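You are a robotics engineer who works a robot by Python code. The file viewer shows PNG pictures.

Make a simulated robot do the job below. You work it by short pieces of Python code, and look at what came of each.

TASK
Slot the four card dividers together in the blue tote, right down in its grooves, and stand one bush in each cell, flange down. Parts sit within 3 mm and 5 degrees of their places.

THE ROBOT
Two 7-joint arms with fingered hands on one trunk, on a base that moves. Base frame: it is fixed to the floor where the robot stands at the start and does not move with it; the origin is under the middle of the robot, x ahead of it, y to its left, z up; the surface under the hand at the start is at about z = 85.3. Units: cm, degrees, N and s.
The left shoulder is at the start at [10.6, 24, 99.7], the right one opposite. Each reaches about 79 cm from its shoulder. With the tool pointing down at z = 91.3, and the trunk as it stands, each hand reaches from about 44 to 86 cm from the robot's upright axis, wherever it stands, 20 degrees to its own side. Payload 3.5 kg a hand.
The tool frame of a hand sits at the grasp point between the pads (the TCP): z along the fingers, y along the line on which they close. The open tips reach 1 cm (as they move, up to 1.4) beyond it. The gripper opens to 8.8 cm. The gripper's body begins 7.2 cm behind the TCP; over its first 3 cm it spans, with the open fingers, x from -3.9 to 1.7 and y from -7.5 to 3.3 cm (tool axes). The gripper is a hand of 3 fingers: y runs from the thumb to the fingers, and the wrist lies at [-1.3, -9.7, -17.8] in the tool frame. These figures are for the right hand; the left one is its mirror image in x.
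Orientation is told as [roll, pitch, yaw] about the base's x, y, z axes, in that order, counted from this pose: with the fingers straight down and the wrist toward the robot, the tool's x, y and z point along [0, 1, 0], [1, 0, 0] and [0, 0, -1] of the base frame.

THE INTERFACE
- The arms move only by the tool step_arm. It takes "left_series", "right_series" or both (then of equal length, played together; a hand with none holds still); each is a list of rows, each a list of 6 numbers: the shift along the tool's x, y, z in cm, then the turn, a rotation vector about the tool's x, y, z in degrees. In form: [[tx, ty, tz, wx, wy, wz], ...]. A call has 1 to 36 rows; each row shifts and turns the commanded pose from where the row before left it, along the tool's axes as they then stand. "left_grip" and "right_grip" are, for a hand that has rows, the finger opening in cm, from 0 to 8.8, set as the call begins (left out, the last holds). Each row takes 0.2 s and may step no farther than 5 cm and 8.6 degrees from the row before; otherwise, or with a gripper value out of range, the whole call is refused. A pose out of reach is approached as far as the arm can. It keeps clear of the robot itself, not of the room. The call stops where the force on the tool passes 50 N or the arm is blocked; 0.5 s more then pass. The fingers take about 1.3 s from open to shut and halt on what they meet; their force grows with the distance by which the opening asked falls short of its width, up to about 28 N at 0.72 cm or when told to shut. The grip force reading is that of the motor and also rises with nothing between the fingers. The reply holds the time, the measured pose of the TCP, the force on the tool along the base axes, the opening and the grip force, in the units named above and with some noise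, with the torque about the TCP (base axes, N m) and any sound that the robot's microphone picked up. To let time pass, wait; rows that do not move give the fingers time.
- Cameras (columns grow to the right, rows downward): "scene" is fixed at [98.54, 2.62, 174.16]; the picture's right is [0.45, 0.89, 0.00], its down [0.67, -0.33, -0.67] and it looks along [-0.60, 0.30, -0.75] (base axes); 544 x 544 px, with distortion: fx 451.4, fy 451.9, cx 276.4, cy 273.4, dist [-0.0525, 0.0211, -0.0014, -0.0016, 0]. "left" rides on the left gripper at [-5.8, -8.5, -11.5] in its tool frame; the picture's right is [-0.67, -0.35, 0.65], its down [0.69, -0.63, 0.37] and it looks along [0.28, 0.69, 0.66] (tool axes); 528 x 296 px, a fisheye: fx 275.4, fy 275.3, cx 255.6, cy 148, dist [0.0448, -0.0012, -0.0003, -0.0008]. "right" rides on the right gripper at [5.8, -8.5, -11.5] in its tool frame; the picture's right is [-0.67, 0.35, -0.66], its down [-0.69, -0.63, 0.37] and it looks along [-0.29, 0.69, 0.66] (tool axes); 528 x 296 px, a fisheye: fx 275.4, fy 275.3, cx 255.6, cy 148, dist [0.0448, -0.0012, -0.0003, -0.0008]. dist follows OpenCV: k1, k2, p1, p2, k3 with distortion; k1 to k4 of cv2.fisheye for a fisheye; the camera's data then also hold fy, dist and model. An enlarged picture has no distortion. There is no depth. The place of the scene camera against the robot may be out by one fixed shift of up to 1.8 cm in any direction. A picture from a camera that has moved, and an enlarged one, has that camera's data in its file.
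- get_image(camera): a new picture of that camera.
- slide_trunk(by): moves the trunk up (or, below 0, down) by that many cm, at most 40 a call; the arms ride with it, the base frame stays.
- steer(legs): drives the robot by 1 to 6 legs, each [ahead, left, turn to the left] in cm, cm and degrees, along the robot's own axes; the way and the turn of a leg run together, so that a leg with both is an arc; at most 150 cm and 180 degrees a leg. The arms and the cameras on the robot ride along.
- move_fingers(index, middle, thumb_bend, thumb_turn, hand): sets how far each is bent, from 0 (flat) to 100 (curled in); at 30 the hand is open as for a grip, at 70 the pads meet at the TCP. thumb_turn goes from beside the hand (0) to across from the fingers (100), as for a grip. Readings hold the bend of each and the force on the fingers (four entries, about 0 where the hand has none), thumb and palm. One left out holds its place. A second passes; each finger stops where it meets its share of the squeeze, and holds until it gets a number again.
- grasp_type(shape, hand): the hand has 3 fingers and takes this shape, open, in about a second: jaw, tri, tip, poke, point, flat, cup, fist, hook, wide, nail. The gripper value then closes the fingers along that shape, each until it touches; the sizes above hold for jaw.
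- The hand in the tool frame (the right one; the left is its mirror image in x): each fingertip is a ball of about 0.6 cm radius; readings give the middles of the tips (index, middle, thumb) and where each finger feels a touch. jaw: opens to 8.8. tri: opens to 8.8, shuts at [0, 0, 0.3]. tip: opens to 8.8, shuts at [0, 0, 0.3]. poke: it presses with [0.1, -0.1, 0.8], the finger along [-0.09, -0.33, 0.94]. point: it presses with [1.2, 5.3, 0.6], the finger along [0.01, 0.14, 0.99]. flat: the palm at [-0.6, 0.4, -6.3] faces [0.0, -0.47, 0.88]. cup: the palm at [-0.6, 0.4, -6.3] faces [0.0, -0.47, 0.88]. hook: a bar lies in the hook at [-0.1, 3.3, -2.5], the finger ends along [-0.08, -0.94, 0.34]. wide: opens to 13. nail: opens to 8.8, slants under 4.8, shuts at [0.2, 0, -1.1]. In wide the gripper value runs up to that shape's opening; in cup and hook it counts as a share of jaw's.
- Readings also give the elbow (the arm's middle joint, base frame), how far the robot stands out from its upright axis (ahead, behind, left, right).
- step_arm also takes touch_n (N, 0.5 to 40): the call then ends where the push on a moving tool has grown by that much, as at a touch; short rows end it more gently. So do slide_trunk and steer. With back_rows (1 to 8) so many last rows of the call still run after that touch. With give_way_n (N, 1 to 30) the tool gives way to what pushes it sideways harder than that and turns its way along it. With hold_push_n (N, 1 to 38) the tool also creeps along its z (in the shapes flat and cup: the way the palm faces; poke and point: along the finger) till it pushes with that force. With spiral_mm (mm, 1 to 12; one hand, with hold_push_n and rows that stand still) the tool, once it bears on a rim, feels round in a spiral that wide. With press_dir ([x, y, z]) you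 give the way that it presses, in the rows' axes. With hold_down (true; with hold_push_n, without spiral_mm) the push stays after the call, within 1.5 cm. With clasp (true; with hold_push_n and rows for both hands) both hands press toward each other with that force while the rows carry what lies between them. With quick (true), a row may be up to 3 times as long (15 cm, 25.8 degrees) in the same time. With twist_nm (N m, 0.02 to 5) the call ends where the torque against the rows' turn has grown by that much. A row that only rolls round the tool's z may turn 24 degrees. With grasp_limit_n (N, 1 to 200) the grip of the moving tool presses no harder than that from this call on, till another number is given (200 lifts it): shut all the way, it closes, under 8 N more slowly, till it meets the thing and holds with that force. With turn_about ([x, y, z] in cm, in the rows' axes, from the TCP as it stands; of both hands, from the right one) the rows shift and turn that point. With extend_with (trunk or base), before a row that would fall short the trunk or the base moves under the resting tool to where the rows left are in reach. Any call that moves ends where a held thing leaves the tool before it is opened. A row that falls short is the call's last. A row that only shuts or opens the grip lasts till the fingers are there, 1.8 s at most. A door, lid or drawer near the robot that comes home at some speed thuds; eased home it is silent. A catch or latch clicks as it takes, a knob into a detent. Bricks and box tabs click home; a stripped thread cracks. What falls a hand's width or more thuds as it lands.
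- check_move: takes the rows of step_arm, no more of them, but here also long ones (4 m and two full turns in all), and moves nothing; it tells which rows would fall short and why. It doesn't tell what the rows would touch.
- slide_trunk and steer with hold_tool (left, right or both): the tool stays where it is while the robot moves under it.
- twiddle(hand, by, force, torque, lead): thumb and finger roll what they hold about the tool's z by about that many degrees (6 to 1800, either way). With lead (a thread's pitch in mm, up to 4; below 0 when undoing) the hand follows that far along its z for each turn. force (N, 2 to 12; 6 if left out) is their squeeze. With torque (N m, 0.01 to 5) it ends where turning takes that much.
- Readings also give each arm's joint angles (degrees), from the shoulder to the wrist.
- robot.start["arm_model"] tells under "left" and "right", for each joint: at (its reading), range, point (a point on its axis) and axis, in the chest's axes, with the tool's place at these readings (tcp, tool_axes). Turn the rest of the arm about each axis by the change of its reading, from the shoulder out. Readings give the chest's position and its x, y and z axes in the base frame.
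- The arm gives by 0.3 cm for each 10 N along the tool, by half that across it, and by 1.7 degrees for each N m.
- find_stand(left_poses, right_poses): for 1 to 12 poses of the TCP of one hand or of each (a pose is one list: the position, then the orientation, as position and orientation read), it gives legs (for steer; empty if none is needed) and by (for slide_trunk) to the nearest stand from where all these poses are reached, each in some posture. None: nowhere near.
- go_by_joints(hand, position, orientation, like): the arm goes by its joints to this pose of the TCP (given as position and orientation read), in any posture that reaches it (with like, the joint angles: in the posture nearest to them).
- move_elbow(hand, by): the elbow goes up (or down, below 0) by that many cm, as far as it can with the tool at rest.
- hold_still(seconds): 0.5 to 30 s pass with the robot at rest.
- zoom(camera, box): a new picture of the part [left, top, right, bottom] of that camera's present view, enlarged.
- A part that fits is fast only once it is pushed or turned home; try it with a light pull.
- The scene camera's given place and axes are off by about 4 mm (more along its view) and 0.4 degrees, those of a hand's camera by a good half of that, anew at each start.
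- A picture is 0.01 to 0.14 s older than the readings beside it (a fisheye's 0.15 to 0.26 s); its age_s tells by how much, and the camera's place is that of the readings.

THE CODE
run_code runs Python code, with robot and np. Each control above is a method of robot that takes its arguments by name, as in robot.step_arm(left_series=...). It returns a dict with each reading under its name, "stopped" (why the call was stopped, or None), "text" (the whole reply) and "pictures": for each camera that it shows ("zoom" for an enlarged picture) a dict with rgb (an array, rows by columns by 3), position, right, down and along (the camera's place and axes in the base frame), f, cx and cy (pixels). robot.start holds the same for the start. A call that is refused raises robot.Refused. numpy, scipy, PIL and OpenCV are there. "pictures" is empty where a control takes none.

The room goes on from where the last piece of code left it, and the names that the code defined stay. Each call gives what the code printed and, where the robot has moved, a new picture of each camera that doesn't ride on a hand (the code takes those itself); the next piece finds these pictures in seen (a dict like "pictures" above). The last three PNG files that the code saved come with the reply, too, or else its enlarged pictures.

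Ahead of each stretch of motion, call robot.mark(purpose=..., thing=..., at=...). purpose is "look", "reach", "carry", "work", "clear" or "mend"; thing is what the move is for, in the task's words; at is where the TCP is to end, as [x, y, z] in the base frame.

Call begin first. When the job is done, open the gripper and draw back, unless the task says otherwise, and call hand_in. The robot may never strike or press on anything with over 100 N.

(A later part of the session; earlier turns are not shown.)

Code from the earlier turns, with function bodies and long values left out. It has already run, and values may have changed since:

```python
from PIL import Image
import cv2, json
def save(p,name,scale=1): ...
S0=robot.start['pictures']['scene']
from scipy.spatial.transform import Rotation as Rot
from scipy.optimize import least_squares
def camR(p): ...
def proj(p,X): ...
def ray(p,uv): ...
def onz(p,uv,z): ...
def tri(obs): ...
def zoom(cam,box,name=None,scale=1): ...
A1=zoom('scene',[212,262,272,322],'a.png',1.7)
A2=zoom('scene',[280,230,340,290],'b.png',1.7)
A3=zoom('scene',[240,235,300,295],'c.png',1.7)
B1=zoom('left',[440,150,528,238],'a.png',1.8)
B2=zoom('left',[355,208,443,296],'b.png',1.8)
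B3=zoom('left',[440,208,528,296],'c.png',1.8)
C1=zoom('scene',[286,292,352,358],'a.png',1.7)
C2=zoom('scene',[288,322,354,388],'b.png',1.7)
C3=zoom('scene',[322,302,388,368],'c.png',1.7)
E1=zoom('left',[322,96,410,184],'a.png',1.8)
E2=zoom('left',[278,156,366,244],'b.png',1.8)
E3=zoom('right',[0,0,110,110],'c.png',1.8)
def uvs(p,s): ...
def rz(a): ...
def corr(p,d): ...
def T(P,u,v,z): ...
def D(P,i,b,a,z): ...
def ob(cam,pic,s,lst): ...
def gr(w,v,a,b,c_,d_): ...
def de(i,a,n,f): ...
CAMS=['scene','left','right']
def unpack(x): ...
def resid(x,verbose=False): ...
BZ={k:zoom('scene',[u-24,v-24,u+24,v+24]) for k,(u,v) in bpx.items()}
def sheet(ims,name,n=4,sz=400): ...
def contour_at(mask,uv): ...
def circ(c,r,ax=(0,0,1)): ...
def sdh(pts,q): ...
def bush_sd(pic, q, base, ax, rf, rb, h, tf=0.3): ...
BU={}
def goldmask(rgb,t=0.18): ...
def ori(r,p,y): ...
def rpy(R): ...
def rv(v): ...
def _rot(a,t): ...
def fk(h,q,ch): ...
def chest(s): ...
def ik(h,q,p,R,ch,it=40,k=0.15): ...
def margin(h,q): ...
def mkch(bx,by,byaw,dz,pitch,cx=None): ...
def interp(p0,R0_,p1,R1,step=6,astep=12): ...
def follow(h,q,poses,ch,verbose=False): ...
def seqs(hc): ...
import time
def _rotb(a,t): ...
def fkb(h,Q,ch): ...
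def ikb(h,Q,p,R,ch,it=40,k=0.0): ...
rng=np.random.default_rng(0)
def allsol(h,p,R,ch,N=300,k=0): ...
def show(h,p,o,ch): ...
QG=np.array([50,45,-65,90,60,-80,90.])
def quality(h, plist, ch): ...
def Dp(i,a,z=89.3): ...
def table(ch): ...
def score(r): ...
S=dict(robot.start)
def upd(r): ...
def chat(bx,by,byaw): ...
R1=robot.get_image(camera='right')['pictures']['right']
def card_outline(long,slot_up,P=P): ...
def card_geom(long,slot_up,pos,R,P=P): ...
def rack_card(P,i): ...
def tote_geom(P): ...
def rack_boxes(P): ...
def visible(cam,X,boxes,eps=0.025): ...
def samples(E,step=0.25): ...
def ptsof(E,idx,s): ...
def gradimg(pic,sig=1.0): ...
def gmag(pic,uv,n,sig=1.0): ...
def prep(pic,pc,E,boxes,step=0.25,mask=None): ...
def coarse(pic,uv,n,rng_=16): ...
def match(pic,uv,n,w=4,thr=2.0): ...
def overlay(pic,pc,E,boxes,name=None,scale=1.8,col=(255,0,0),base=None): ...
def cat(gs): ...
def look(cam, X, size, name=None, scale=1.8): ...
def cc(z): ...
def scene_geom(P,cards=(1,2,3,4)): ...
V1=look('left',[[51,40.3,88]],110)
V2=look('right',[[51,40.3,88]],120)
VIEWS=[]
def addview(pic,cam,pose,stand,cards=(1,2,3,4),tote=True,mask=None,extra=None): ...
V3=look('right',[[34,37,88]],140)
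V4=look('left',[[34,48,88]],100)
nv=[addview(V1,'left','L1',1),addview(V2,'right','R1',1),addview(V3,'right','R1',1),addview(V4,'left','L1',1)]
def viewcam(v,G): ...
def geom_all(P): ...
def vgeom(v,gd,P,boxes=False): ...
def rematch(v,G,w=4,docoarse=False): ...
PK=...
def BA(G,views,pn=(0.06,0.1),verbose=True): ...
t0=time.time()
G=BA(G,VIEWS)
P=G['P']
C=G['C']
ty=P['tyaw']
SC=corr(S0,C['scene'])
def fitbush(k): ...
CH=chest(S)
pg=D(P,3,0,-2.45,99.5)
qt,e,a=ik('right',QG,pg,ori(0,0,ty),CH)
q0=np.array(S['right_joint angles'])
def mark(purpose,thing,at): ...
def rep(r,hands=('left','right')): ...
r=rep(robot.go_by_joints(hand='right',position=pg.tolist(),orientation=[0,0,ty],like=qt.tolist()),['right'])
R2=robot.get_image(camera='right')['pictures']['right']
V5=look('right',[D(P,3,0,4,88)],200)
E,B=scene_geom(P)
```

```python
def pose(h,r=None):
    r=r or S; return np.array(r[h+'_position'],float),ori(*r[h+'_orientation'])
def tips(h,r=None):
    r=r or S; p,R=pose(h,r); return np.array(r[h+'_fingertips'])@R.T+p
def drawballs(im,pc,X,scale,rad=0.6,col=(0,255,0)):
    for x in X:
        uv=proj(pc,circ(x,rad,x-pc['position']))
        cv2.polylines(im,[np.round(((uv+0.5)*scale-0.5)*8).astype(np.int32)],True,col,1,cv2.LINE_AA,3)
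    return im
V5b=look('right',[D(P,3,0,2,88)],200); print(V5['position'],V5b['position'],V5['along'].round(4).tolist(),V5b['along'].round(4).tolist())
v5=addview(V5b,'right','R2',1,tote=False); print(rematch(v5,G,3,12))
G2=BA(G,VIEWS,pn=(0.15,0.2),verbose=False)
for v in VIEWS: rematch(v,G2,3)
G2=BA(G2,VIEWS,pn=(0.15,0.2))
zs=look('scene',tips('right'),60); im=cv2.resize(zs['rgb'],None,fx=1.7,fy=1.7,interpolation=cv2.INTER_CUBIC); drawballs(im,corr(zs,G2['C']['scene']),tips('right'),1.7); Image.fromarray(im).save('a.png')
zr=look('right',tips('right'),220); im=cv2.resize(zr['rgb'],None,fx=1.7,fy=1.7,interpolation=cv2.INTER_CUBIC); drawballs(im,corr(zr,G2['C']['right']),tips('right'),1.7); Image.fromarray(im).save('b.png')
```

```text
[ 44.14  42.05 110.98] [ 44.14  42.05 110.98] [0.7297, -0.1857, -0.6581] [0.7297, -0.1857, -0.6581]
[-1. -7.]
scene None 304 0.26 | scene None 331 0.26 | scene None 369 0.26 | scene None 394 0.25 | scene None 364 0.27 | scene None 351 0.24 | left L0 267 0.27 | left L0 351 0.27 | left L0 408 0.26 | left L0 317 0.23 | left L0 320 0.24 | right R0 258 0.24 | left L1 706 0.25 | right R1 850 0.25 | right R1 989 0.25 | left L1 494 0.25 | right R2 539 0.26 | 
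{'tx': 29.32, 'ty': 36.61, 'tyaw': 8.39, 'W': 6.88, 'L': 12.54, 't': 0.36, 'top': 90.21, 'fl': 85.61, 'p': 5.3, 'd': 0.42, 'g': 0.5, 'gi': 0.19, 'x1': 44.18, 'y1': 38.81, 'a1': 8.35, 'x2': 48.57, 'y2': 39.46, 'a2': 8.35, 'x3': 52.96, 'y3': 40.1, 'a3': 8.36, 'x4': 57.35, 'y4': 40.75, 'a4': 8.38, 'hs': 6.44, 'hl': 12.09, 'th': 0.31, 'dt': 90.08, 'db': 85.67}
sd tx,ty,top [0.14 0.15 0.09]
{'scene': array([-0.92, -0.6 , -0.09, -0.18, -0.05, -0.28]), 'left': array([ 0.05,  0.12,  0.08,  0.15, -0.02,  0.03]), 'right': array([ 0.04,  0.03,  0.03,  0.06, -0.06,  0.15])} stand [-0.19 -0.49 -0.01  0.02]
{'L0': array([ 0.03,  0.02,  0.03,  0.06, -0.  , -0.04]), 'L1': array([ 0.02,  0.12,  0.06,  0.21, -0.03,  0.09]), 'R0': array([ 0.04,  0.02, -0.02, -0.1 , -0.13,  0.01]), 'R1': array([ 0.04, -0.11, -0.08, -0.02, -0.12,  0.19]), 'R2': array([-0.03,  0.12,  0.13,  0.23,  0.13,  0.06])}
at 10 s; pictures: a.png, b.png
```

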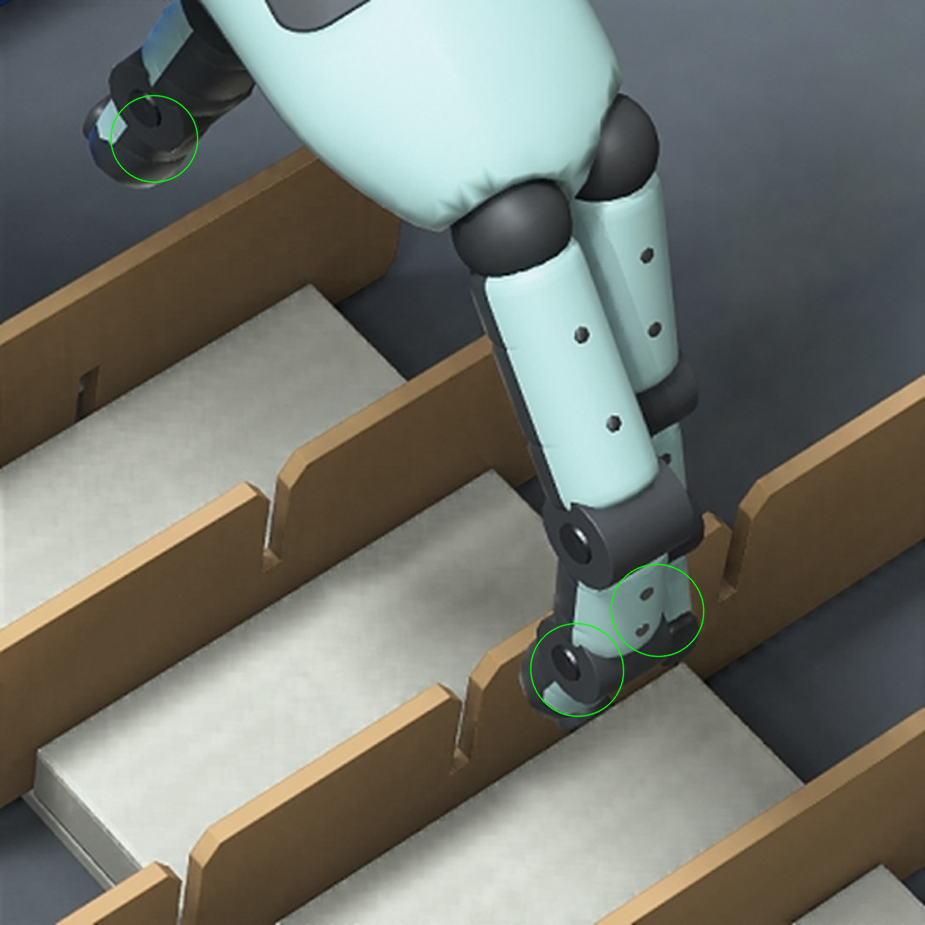

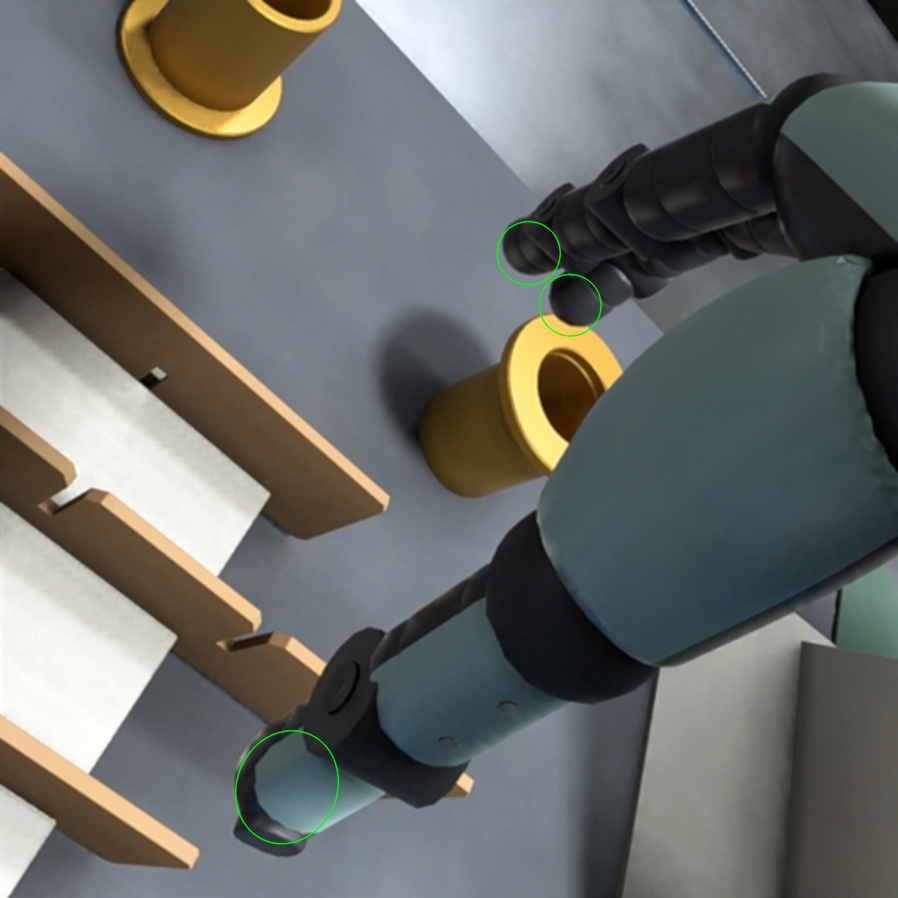

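```python
G=G2; P=G['P']; C=G['C']; ty=P['tyaw']; SC=corr(S0,C['scene'])
for k in BU: BU[k]=fitbush(k)
def slerp(Ra,Rb,s): return Rot.from_rotvec(Rot.from_matrix(Rb@Ra.T).as_rotvec()*s).as_matrix()@Ra
def ang(Ra,Rb): return np.degrees(np.linalg.norm(Rot.from_matrix(Rb@Ra.T).as_rotvec()))
def lerp(a,b,s): return (a[0]+(b[0]-a[0])*s,slerp(a[1],b[1],s))
def dense(W,blend):
    out=[W[0]]; cur=W[0]
    def L(a,b): return max(np.linalg.norm(a[0]-b[0]),ang(a[1],b[1])*0.5,1e-6)
    for i in range(1,len(W)):
        if i<len(W)-1:
            b=blend[i-1] if np.ndim(blend) else blend
            s0=min(b/L(W[i-1],W[i]),0.5); s1=min(b/L(W[i],W[i+1]),0.5); a=lerp(W[i],W[i-1],s0); c=lerp(W[i],W[i+1],s1)
            out+=[lerp(cur,a,s) for s in np.linspace(0,1,21)[1:]]
            out+=[lerp(lerp(a,W[i],s),lerp(W[i],c,s),s) for s in np.linspace(0,1,21)[1:]]; cur=c
        else: out+=[lerp(cur,W[i],s) for s in np.linspace(0,1,21)[1:]]
    return out
def timed(W,v=4.0,w=8.0,blend=4,n=None,r0=2.5,r1=3.5,nmin=1):
    Dn=dense(W,blend); ds=np.array([max(np.linalg.norm(a[0]-b[0])/v,ang(a[1],b[1])/w) for a,b in zip(Dn[:-1],Dn[1:])]); s=np.r_[0,np.cumsum(ds+1e-9)]
    if n is None: n=max(nmin,int(np.ceil(s[-1]+(r0+r1)/2)))
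    t=np.linspace(0,n,n*40+1); vel=np.minimum(1,np.minimum(t/r0+0.03,(n-t)/r1+0.03)); u=np.r_[0,np.cumsum((vel[1:]+vel[:-1])/2)]; u=u/u[-1]*s[-1]
    out=[]
    for k in range(1,n+1):
        x=u[k*40]; i=min(np.searchsorted(s,x,side='right')-1,len(ds)-1); out.append(lerp(Dn[i],Dn[i+1],min(1,(x-s[i])/(s[i+1]-s[i]))))
    return out
def torows(start,poses):
    p,R=start; rows=[]
    for p1,R1 in poses:
        rows.append([float(a) for a in np.r_[(p1-p)@R,np.degrees(Rot.from_matrix(R.T@R1).as_rotvec())]]); p,R=p1,R1
    return rows
def WP(p,o): return (np.array(p,float),ori(*o) if np.ndim(o)==1 else np.array(o))
def plan(h,wps,**kw):
    st=pose(h); ps=timed([st]+[WP(*w) for w in wps],**kw); rows=torows(st,ps)
    a=np.array(rows); assert np.linalg.norm(a[:,:3],axis=1).max()<5 and np.linalg.norm(a[:,3:],axis=1).max()<8.6,(np.linalg.norm(a[:,:3],axis=1).max(),np.linalg.norm(a[:,3:],axis=1).max())
    return rows
def both(a,b):
    n=max(len(a),len(b)); return a+[[0.]*6]*(n-len(a)),b+[[0.]*6]*(n-len(b))
def chk(**kw):
    t=robot.check_move(**kw)['text']; ok=t.startswith('every row is in reach'); 
    if not ok: print(t)
    return ok
def rigid(x,c): R=rv(x[3:6]); return R,np.array(c)-R@np.array(c)+x[:3]
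def xf(g,R,t): return g[0]@R.T+t,[(R@c+t,R@Rb,h) for c,Rb,h in g[1]]
def fitrigid(views,g,c,occ=(),sig=(0.4,0.4,0.3,0.3,0.3,0.5),crs=10,masks=None,x0=None,w=3,verbose=True,step=0.2):
    # views: list of (picture, camera); fits a rigid motion (about c) of the geometry g
    x=np.zeros(6) if x0 is None else np.array(x0,float); sig=np.array(sig,float)
    for it in range(4):
        E,B=xf(g,*rigid(x,c)); M=[]
        for j,(pic,pc) in enumerate(views):
            idx,s,uv,n=prep(pic,pc,E,list(B)+list(occ),step,masks[j] if masks else None)
            if len(uv)<5: continue
            sh=coarse(pic,uv,n,crs) if(it==0 and crs) else 0
            m,ok=match(pic,uv+sh,n,w+1 if it<2 else w); M.append((pc,ptsof(g[0],idx[ok],s[ok]),m[ok],n[ok]))
        def res(x):
            R,t=rigid(x,c); return [((proj(pc,X@R.T+t)-m)*n).sum(1) for pc,X,m,n in M]
        def f(x):
            d=np.concatenate(res(x)); sc=3.0 if it==0 else 0.8
            return np.r_[np.sign(d)*np.sqrt(np.log1p((d/sc)**2))*0.6,x/sig]
        s=least_squares(f,x,max_nfev=20); x=s.x
    sd=np.sqrt(np.diag(np.linalg.pinv(s.jac.T@s.jac)))
    if verbose: print('fit',x,'sd',sd,'n/med',[(len(d),float(np.median(np.abs(d)).round(2))) for d in res(x)])
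    return x
g=cat([rack_card(P,i) for i in(1,2,3,4)]); c0=D(P,3,0,-2.45,89.2)
x=fitrigid([(V5b,cc(V5b))],g,c0,rack_boxes(P))
tgt=c0+x[:3]; print(tgt)
rows=plan('right',[(tgt,(0,0,ty+x[5]*0.5))],nmin=8); print(len(rows),chk(right_series=rows))
mark('reach','long card divider',tgt)
r=rep(robot.step_arm(right_series=rows,right_grip=2.0),['right'])
V6=look('right',[D(P,3,0,2,88.5)],220)
x=fitrigid([(V6,cc(V6))],g,c0,rack_boxes(P),x0=x)
im=overlay(V6,cc(V6),*xf(g,*rigid(x,c0))); drawballs(im,cc(V6),tips('right'),1.8); Image.fromarray(im).save('a.png')
p,R=pose('right'); print('card point in tool frame',(c0+x[:3]-p)@R)
look('scene',tips('right'),60,'b.png',1.7);
```

```text
fit [ 0.07  0.14  0.21 -0.05 -0.02  0.03] sd [0.   0.01 0.01 0.11 0.07 0.04] n/med [(766, 0.25)]
[53.38 37.82 89.41]
8 True
t 11.9 stopped: None
right pos [53.37, 37.98, 89.38] ori [0.2, 0.1, 8.6] F [0.1, 0.3, 0.0] T [0.04, -0.03, -0.02] w 1.99 gf 0.2
   tips [[0.48, 1.62, 0.28], [-0.92, 1.54, 0.3], [-0.01, -1.57, 0.2]] ff [0.1, 0.0, 0.1, 0.1, 0.1, 0.0] q [73.5, 2.0, -68.7, 54.4, 55.3, -68.3, 72.7] elbow [24.45, 14.17, 112.04]
  * right joints allow a turn about the tool's z of : [40.0, -50.0]
fit [ 0.1   0.45  0.12  0.08 -0.02 -0.05] sd [0.01 0.   0.01 0.09 0.06 0.05] n/med [(448, 0.25)]
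card point in tool frame [0.14 0.07 0.06]
at 12 s; pictures: scene, a.png, b.png
```

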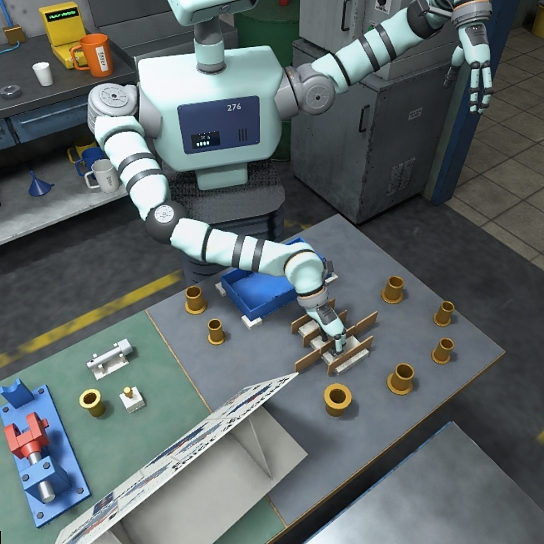

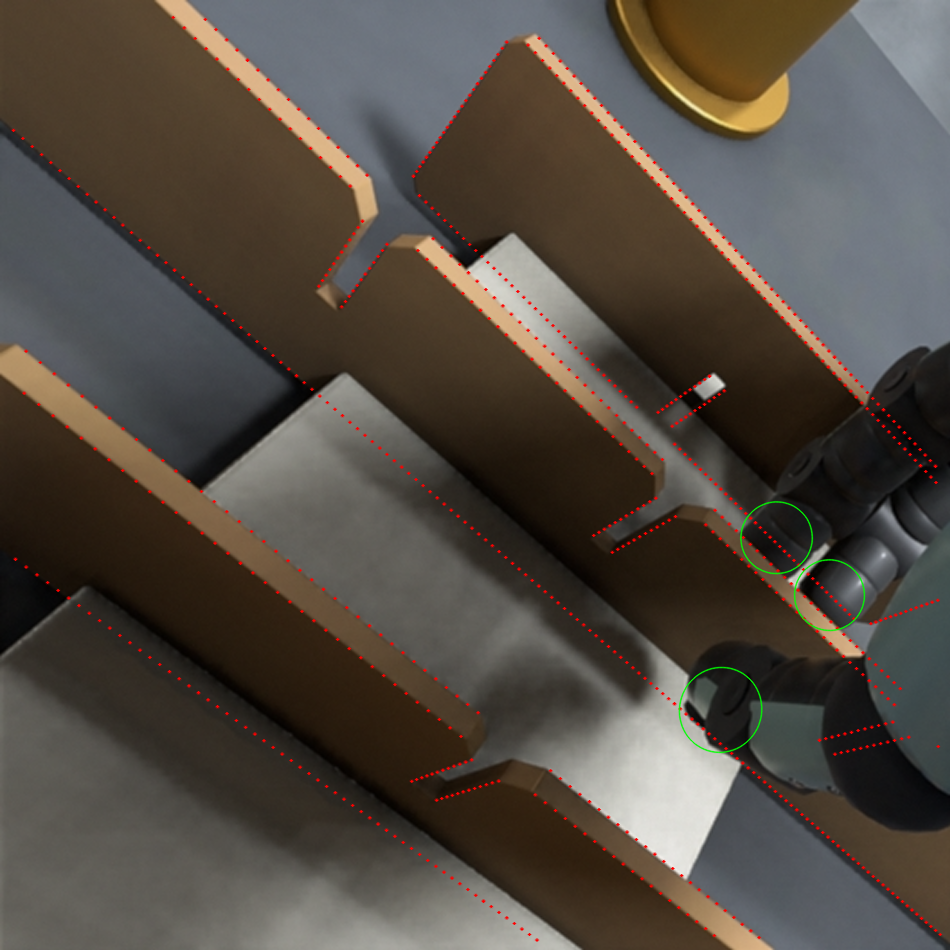

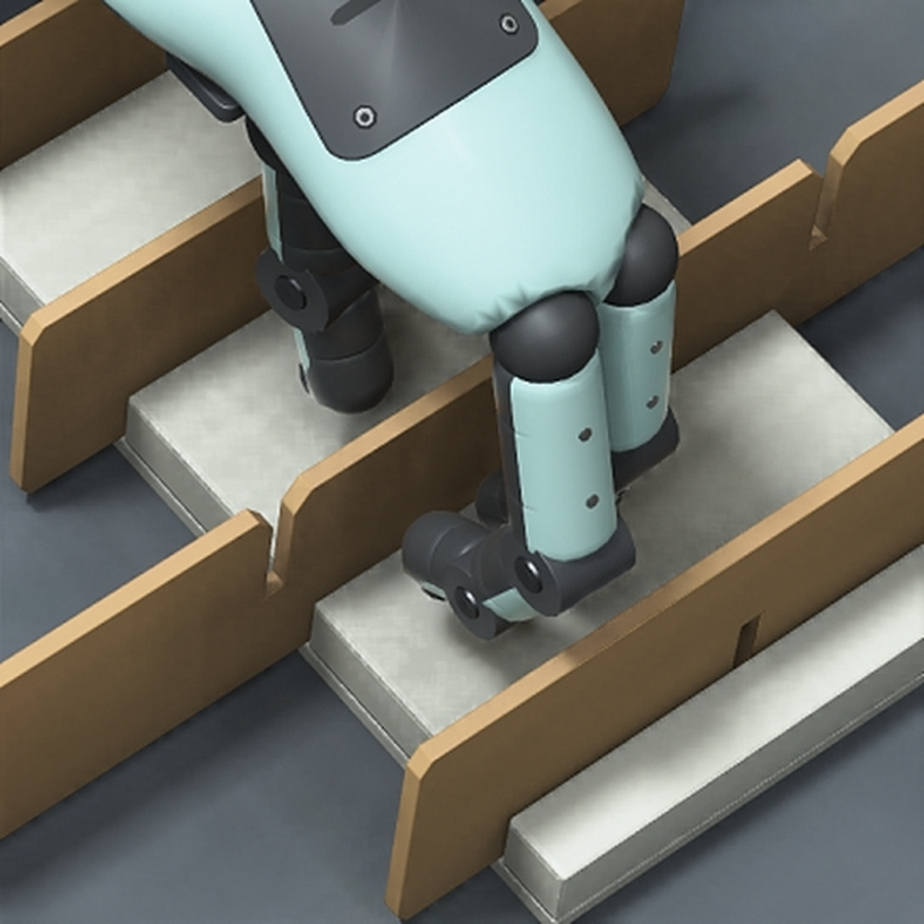

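```python
zsc=look('scene',tips('right'),60)
def onplane(pc,uv,p0,n):
    d=ray(pc,uv); t=((p0-pc['position'])@n)/(d@n); return pc['position']+d*t[:,None]
p,R=pose('right'); pt=p-x[:3]
for nm,uv,xx in[('tip',(432,545),-0.9),('DIP',(465,603),-1.5),('PIP',(528,573),-1.6),('MCP',(545,335),-1.0),('thumbIP',(290,290),-0.7),('thumbtip',(348,372),0)]:
    print(nm,(onplane(cc(zsc),[uvs(uv,1.7)],pt+R[:,0]*xx,R[:,0])[0]-pt)@R)
mark('reach','long card divider',tgt)
r=rep(robot.step_arm(right_series=[[0.05,0.05,0,0,0,0.2]]+[[0.]*6]*3,right_grip=0,grasp_limit_n=18),['right'])
print(r['text'])
look('right',[D(P,3,0,0,88.5)],200,'a.png'); look('scene',tips('right'),60,'b.png',1.7);
```

```text
tip [-0.9   1.47  0.24]
DIP [-1.5   2.81 -0.52]
PIP [-1.6   3.95 -2.91]
MCP [-1.    2.99 -7.11]
thumbIP [-0.7  -2.23 -1.68]
thumbtip [-0.   -1.53  0.22]
t 13.1 stopped: None
right pos [53.38, 38.03, 89.43] ori [0.2, 0.0, 8.7] F [0.3, -0.5, -0.5] T [0.0, -0.01, -0.02] w 0.0 gf 17.6
   tips [[0.5, 0.33, 0.39], [-0.94, 0.39, 0.44], [0.0, -0.81, 0.32]] ff [4.0, 1.2, 0.1, 0.2, 4.9, 0.0] q [73.6, 1.9, -68.7, 54.4, 55.3, -68.3, 72.7] elbow [24.45, 14.17, 112.04]
  * left_mean force : [0.28, -0.12, -0.13]
  * right_mean force : [0.13, -0.09, 0.1]
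  * right_touch : [[0.52, 0.06, 0.45], [-0.88, -0.11, 0.44], [0.01, -0.4, 0.23]]
  * right joints allow a turn about the tool's z of : [30.0, -50.0]
time: 13.1
left_position: [42.93, 67.93, 135.11]
left_orientation: [-0.1, 0.0, -12.2]
left_contact_force: [0.2, 0.3, 1.0]
left_mean force: [0.28, -0.12, -0.13]
left_wrist_torque: [-0.01, 0.05, -0.07]
left_grip_width: 8.77
left_gripper_force: 0.1
left_shape: jaw
left_bend: [30.0, 30.0, 30.0, 97.0]
left_finger forces: [0.0, 0.1, 0.0, 0.0, 0.1, 0.1]
left_fingertips: [[-0.57, 4.83, 0.19], [0.88, 5.04, 0.35], [0.02, -5.01, 0.13]]
left_joint angles: [9.0, 117.5, 31.8, 95.8, 143.0, -102.6, 53.7]
left_elbow: [12.77, 84.06, 137.84]
right_position: [53.38, 38.03, 89.43]
right_orientation: [0.2, 0.0, 8.7]
right_contact_force: [0.3, -0.5, -0.5]
right_mean force: [0.13, -0.09, 0.1]
right_wrist_torque: [0.0, -0.01, -0.02]
right_grip_width: 0.0
right_gripper_force: 17.6
right_shape: jaw
right_bend: [70.0, 70.0, 69.0, 100.0]
right_finger forces: [4.0, 1.2, 0.1, 0.2, 4.9, 0.0]
right_fingertips: [[0.5, 0.33, 0.39], [-0.94, 0.39, 0.44], [0.0, -0.81, 0.32]]
right_touch: [[0.52, 0.06, 0.45], [-0.88, -0.11, 0.44], [0.01, -0.4, 0.23]]
right_joint angles: [73.6, 1.9, -68.7, 54.4, 55.3, -68.3, 72.7]
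right_elbow: [24.45, 14.17, 112.04]
right joints allow a turn about the tool's z of: [30.0, -50.0]
trunk travel left (down, up): [-29.9, 15.5]
robot x, y, heading: [-3.04, 36.36, -12.3]
stands out: [59.2, 23.7, 57.4, 30.8]
chest position: [-4.05, 36.64, 122.31]
chest axes: [[0.975, -0.2117, -0.0678], [0.212, 0.9773, -0.0019], [0.0667, -0.0125, 0.9977]]
at 13 s; pictures: scene, a.png, b.png
```

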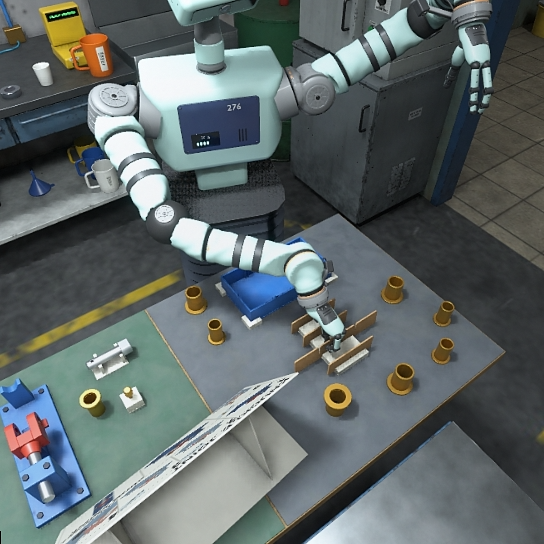

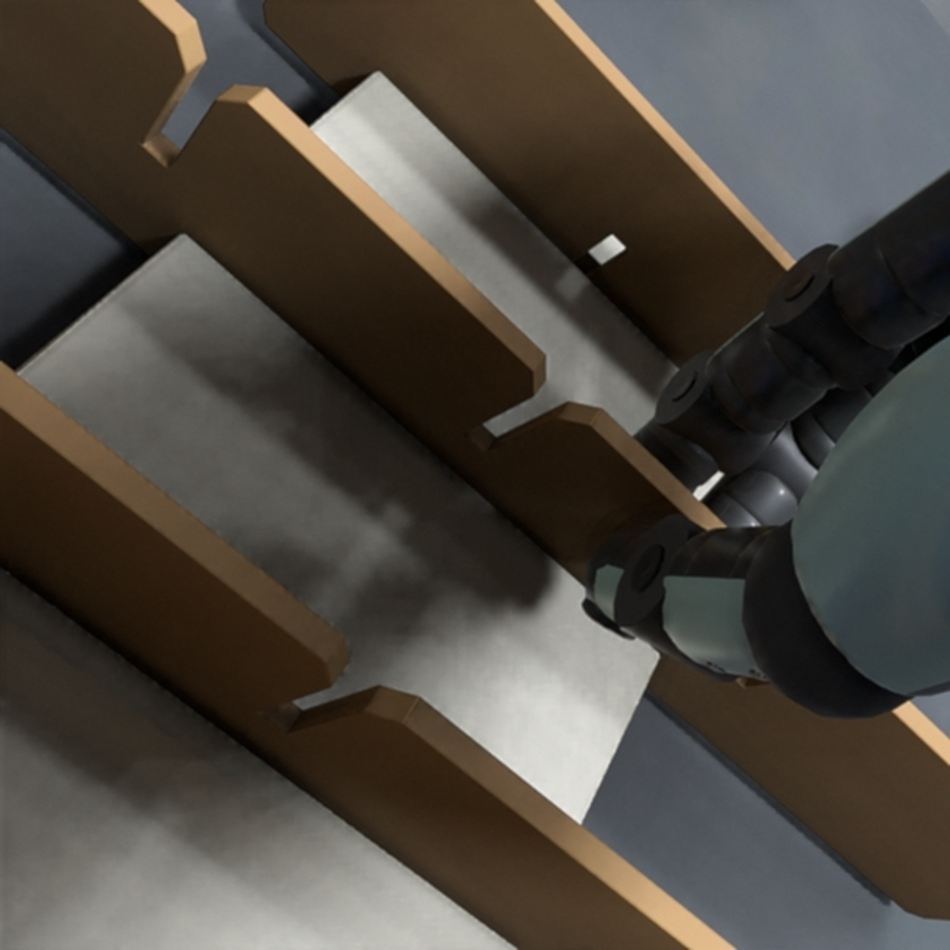

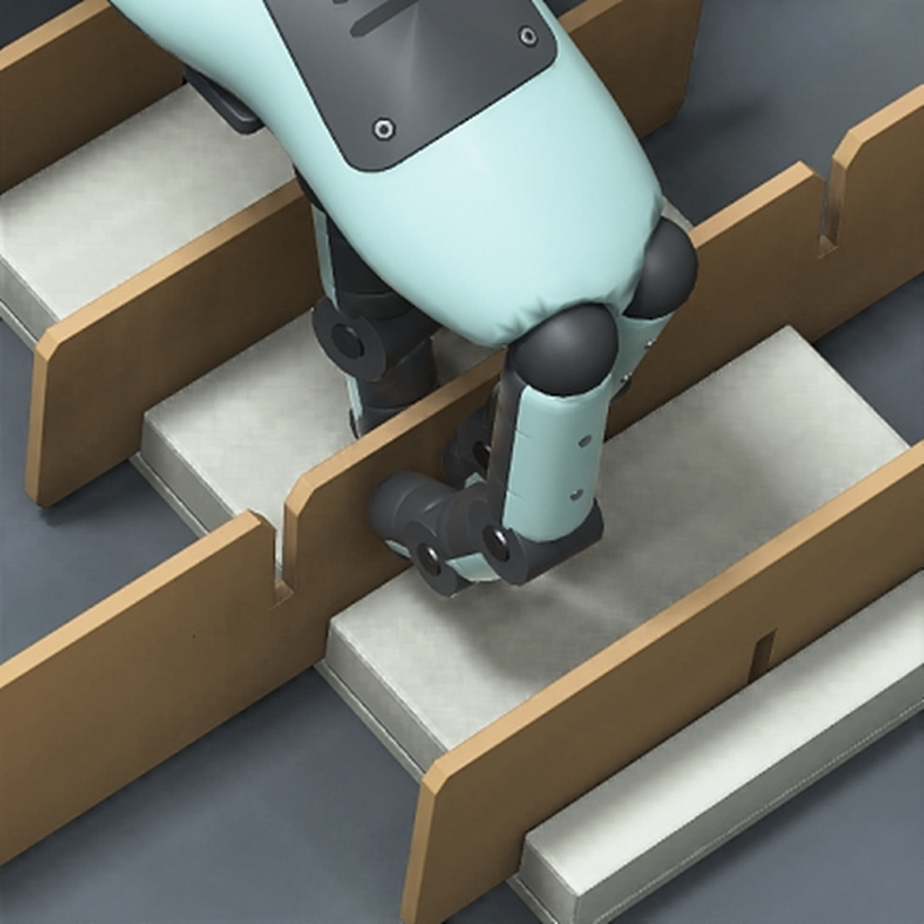

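```python
V7=look('right',[D(P,3,0,2,88.5)],220)
def rack_boxes(P):
    R=rz(P['a3']); out=[]
    for i in(1,2,3):
        c=(np.array([P[f'x{i}'],P[f'y{i}']])+np.array([P[f'x{i+1}'],P[f'y{i+1}']]))/2; out.append((np.r_[c,86.3],R,np.array([2.02,4.6,0.95])))
    out.append((np.array([P['x1'],P['y1'],86.3])+R@[-0.8,0,0],R,np.array([.6,4.6,.95]))); out.append((np.array([P['x4'],P['y4'],86.3])+R@[0.8,0,0],R,np.array([.6,4.6,.95])))
    return out
def handboxes(h,r=None):
    p,R=pose(h,r); sg=1 if h=='right' else -1; t=np.array((r or S)[h+'_fingertips']); yf=t[:2,1].mean(); yt=t[2,1]
    b=[([-0.2*sg,yf+1.0,-0.6],[1.5,1.6,1.5]),([-0.2*sg,max(yf+2.2,3.2),-4.5],[1.7,1.5,3.2]),([0,yt-0.4,-0.9],[0.9,1.0,1.9]),([0,min(yt-0.8,-2.2),-4.6],[1.5,1.8,2.4]),([-1.1*sg,-2,-10],[3,6,3.4])]
    return [(p+R@np.array(c),R,np.array(hh)) for c,hh in b]
g124=cat([rack_card(P,i) for i in(1,2,4)]); g3=rack_card(P,3)
xa=fitrigid([(V7,cc(V7))],g124,c0,rack_boxes(P)+handboxes('right')+g3[1],x0=x)
xb=fitrigid([(V7,cc(V7))],g3,c0,rack_boxes(P)+handboxes('right')+g124[1],sig=(.5,.5,.5,3,5,3),x0=xa,crs=14)
p,R=pose('right'); print('card point in tool',(c0+xb[:3]-p)@R)
zs=look('scene',[D(P,3,0,0,88)],110)
fitrigid([(zs,cc(zs))],g124,c0,rack_boxes(P)+handboxes('right')+g3[1],sig=(.3,.3,.02,.1,.1,.5));
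fitrigid([(zs,cc(zs))],g3,c0,rack_boxes(P)+handboxes('right')+g124[1],sig=(.3,.3,.02,1,4,2));
im=overlay(V7,cc(V7),xf(g3,*rigid(xb,c0))[0],rack_boxes(P)+handboxes('right')+xf(g3,*rigid(xb,c0))[1]); drawballs(im,cc(V7),tips('right'),1.8,0.5); Image.fromarray(im).save('a.png')
```

```text
fit [ 0.07  0.43  0.24  0.03  0.07 -0.07] sd [0.02 0.01 0.02 0.14 0.1  0.07] n/med [(221, 0.25)]
fit [-0.12  0.39  0.13  0.66 -1.98  0.18] sd [0.04 0.01 0.06 0.64 0.19 0.46] n/med [(136, 0.22)]
card point in tool [ 0.07 -0.18  0.1 ]
fit [-0.01 -0.    0.   -0.01  0.02 -0.03] sd [0.01 0.01 0.02 0.09 0.07 0.06] n/med [(333, 0.25)]
fit [-0.3   0.03 -0.    0.63 -1.36 -0.21] sd [0.01 0.01 0.02 0.16 0.27 0.07] n/med [(243, 0.24)]
at 13 s; pictures: a.png
```

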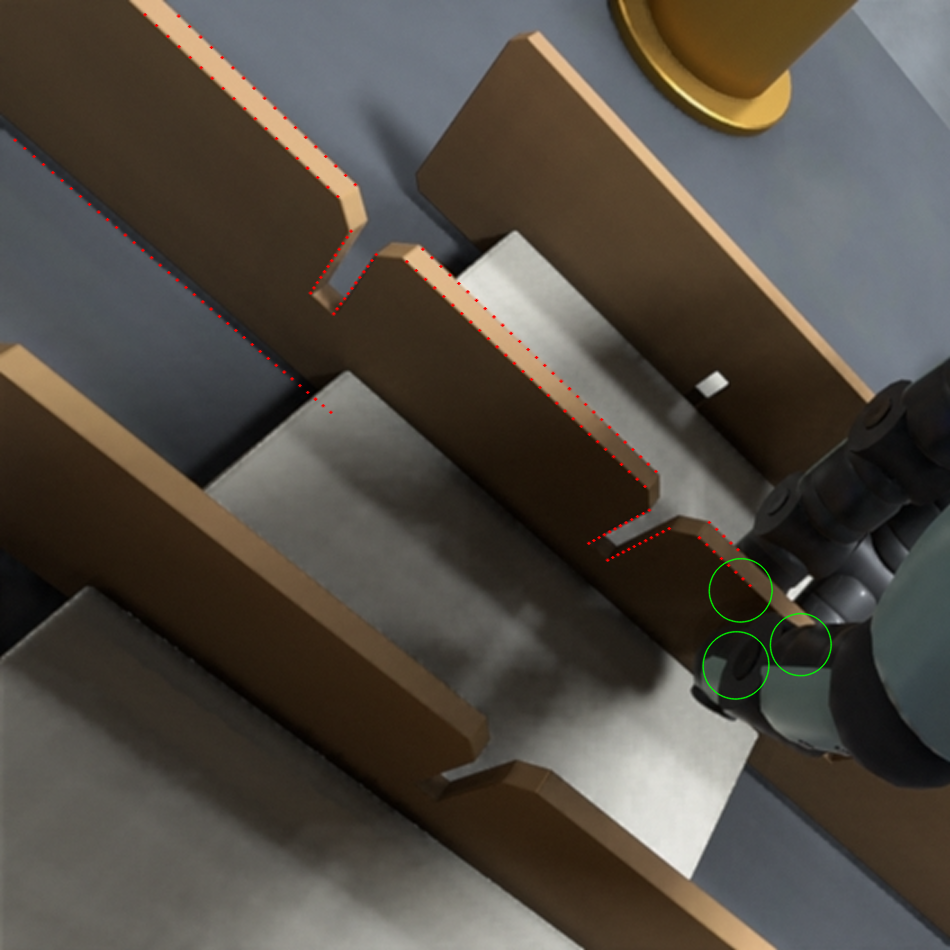

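```python
p,R=pose('right')
hov=T(P,0.2,-2.5,95.0)+[0.05,0.2,0]
rows=plan('right',[(p+[0,0,7.5],R),(hov+[0,0,2.5],(0,0,ty)),(hov,(0,0,ty))],blend=[2.8,1.5],v=3.5,r0=4); print(len(rows),chk(right_series=rows))
mark('carry','long card divider',T(P,0.2,-2.5,89.3))
r=rep(robot.step_arm(right_series=rows),['right'])
V8=look('right',[T(P,0,6,91)],240,'a.png'); zs=look('scene',[T(P,0,0,90)],135,'b.png',1.7)
```

```text
13 True
t 16.2 stopped: None
right pos [29.84, 34.5, 94.99] ori [0.0, 0.4, 8.1] F [0.0, 0.3, -0.5] T [-0.02, 0.0, -0.01] w 0.0 gf 18.1
   tips [[0.59, 0.22, 0.37], [-0.98, 0.35, 0.3], [-0.03, -0.68, 0.15]] ff [12.4, 5.6, 0.1, 0.0, 17.9, 0.1] q [65.8, 22.0, -75.9, 124.0, 68.5, -119.4, 126.2] elbow [22.17, 3.18, 109.74]
  * right_touch : [[0.5, -0.11, 0.29], [-0.98, 0.04, 0.23], [-0.04, -0.37, 0.23]]
  * right joints allow a turn about the tool's z of : [20.0, -320.0]
at 16 s; pictures: scene, a.png, b.png
```

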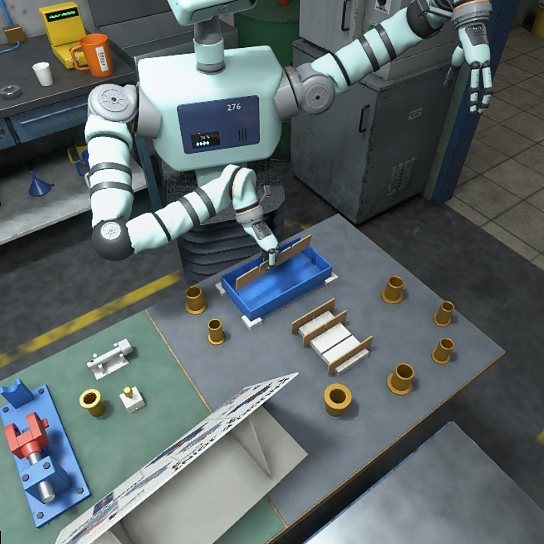

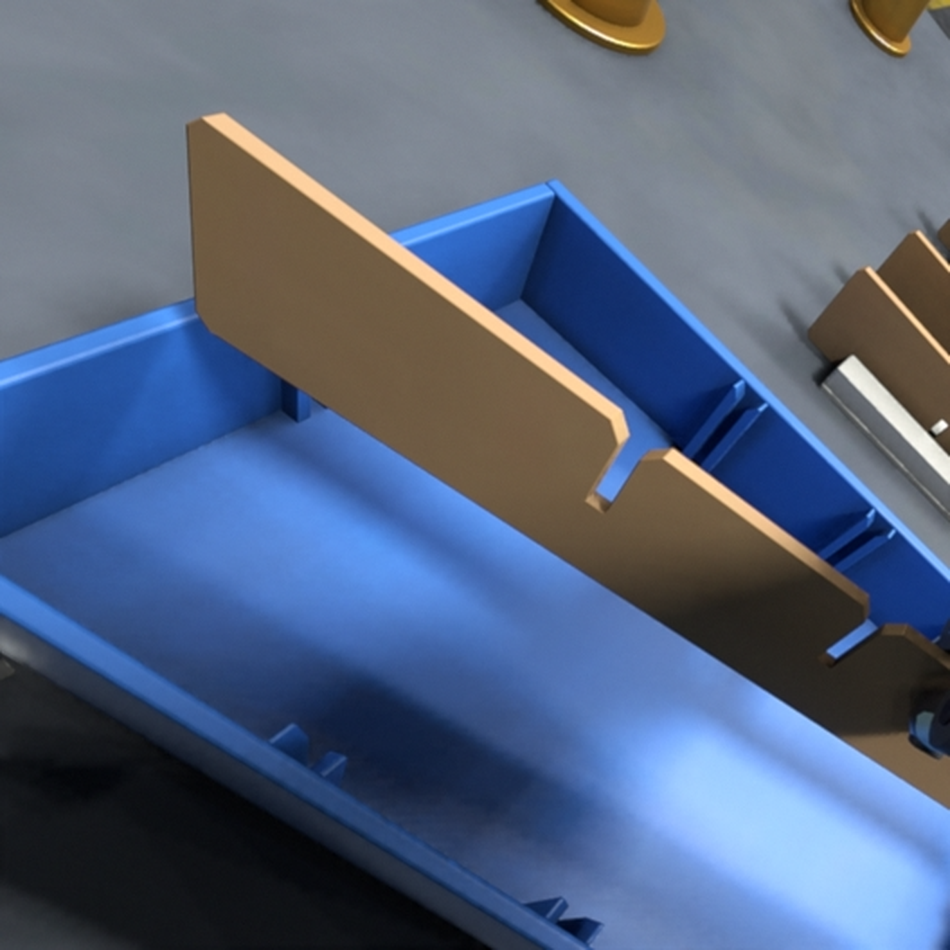

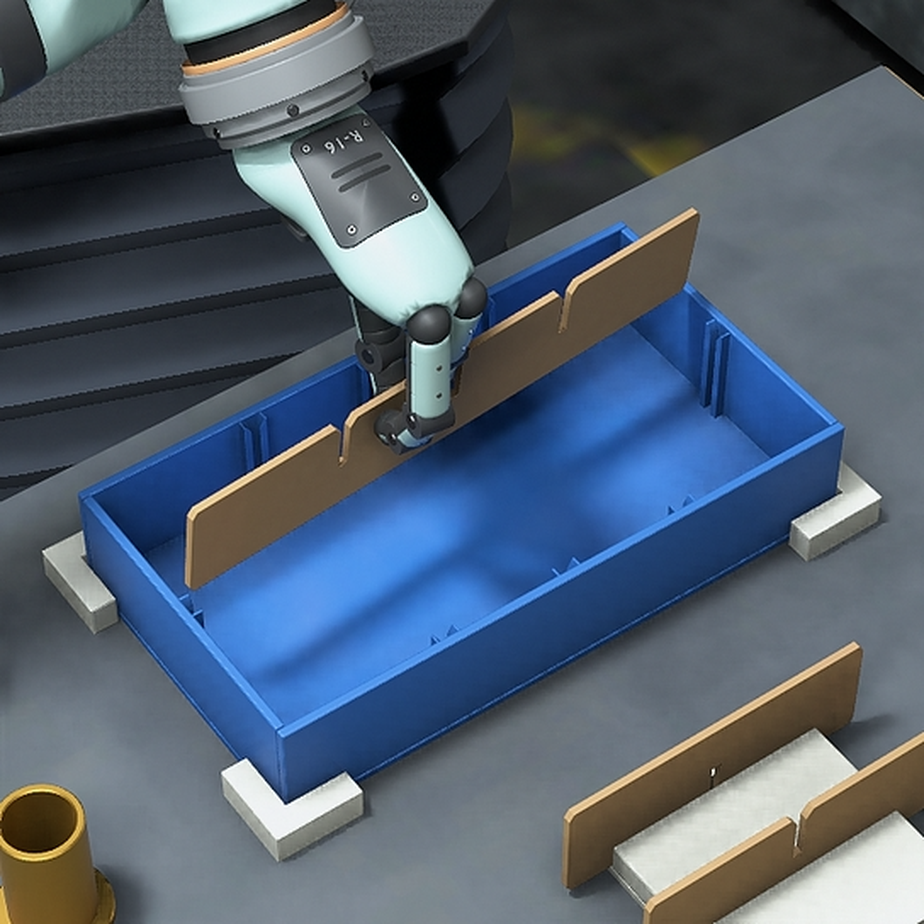

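```python
def camtrue(pc,R,t):
    q=dict(pc); q['position']=R.T@(pc['position']-t)
    for k in('right','down','along'): q[k]=R.T@pc[k]
    return q
def cem(views,g,c,occ,sig,N=400,its=7,x0=None):
    mu=np.zeros(6) if x0 is None else np.array(x0,float); sd=np.array(sig,float); prior=mu.copy()
    for it in range(its):
        E,B=xf(g,*rigid(mu,c)); PR=[]
        for pic,pc in views:
            idx,s,uv,n=prep(pic,pc,E,list(B)+list(occ),0.4)
            if len(uv)>5: PR.append((pic,pc,ptsof(g[0],idx,s),n))
        X=mu+rng.normal(size=(N,6))*sd; X[0]=mu; Rm=Rot.from_rotvec(np.radians(X[:,3:])).as_matrix(); sc=np.zeros(N); bl=[5,4,3,2.2,1.6,1.3,1.3,1.3][min(it,7)]
        for pic,pc,Y,n in PR:
            Z=np.einsum('nij,mj->nmi',Rm,Y-c)+c+X[:,None,:3]; uv=proj(pc,Z.reshape(-1,3)).reshape(N,-1,2)
            sc+=np.minimum(gmag(pic,uv,np.broadcast_to(n[None],uv.shape),bl),14/bl).mean(1)
        el=X[np.argsort(-sc)[:N//12]]; mu=el.mean(0); sd=el.std(0)*1.15+np.array(sig)*0.02
    return mu
def locate(h,static,occ,c,size=260,at=None,verbose=True):
    V=look(h,[c if at is None else at],size); pc=cc(V)
    x=fitrigid([(V,pc)],static,c,occ,sig=(.4,.4,.3,.3,.3,.4),crs=14,verbose=verbose); R,t=rigid(x,c)
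    return V,camtrue(pc,R,t),x
def truepose(h,x,c):
    R,t=rigid(x,c); p,Rh=pose(h); return R.T@(p-t),R.T@Rh
def fitcard(views,long,up,pos,R,occ,sig=(.3,.3,.3,2,4,4),name=None):
    g=card_geom(long,up,np.array(pos),R); c=np.array(pos)
    mu=cem(views,g,c,occ,sig); x=fitrigid(views,g,c,occ,sig=np.array(sig)*3,crs=0,x0=mu)
    Rr,t=rigid(x,c); pos2,R2=Rr@c+t,Rr@R; g2=card_geom(long,up,pos2,R2)
    if name:
        ims=[overlay(pic,pc,g2[0],list(g2[1])+list(occ),scale=800/pic['rgb'].shape[0]) for pic,pc in views]; Image.fromarray(np.concatenate(ims,1)).save(name)
    return pos2,R2
def intote(X): return (np.atleast_2d(X)-[P['tx'],P['ty'],0])@rz(P['tyaw'])
def cardinfo(pos,R,long):
    hl=P['hl'] if long else P['hs']; hh=(P['dt']-P['db'])/2
    up=R[:,2]*np.sign(R[2,2])
    print('bottom corners (tote u,v,z)',intote([pos-R[:,1]*hl-up*hh,pos+R[:,1]*hl-up*hh]).round(2).tolist(),'top',intote([pos-R[:,1]*hl+up*hh,pos+R[:,1]*hl+up*hh]).round(2).tolist())
gt=tote_geom(P); p,R=pose('right'); ct=T(P,0,0,90)
pos0=p+R@np.array([2.55,-0.2,1.45]); R0c=rz(ty)
V8,pc8,x8=locate('right',gt,handboxes('right')+card_geom(True,True,pos0,R0c)[1],ct,240,at=T(P,0,6,91))
zs=look('scene',[T(P,0,0,90.5)],125)
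fitrigid([(zs,cc(zs))],gt,ct,handboxes('right')+card_geom(True,True,pos0,R0c)[1],sig=(.3,.3,.02,.1,.1,.5))
pos,Rc=fitcard([(V8,pc8),(zs,cc(zs))],True,True,pos0-x8[:3],R0c,handboxes('right')+gt[1],name='a.png')
cardinfo(pos,Rc,True); pt,Rt=truepose('right',x8,ct); print('in tool',(pos-pt)@Rt,'\n',Rt.T@Rc)
```

```text
fit [ 0.05 -0.07  0.06  0.09  0.43  0.14] sd [0.01 0.01 0.03 0.15 0.15 0.08] n/med [(317, 0.51)]
fit [-0.02 -0.    0.    0.01  0.01 -0.01] sd [0.02 0.01 0.02 0.04 0.05 0.04] n/med [(792, 0.25)]
fit [-0.19 -0.8   0.31 -3.05  4.72  6.03] sd [0.01 0.01 0.01 0.06 0.1  0.04] n/med [(168, 0.25), (324, 0.24)]
bottom corners (tote u,v,z) [[0.77, -12.41, 92.03], [-1.81, 11.61, 91.17]] top [[1.15, -12.22, 96.42], [-1.43, 11.81, 95.55]]
in tool [ 1.78 -0.48  1.14] 
 [[ 0.11  0.99  0.04]
 [ 0.99 -0.11  0.09]
 [ 0.09  0.03 -1.  ]]
at 16 s; pictures: a.png
```

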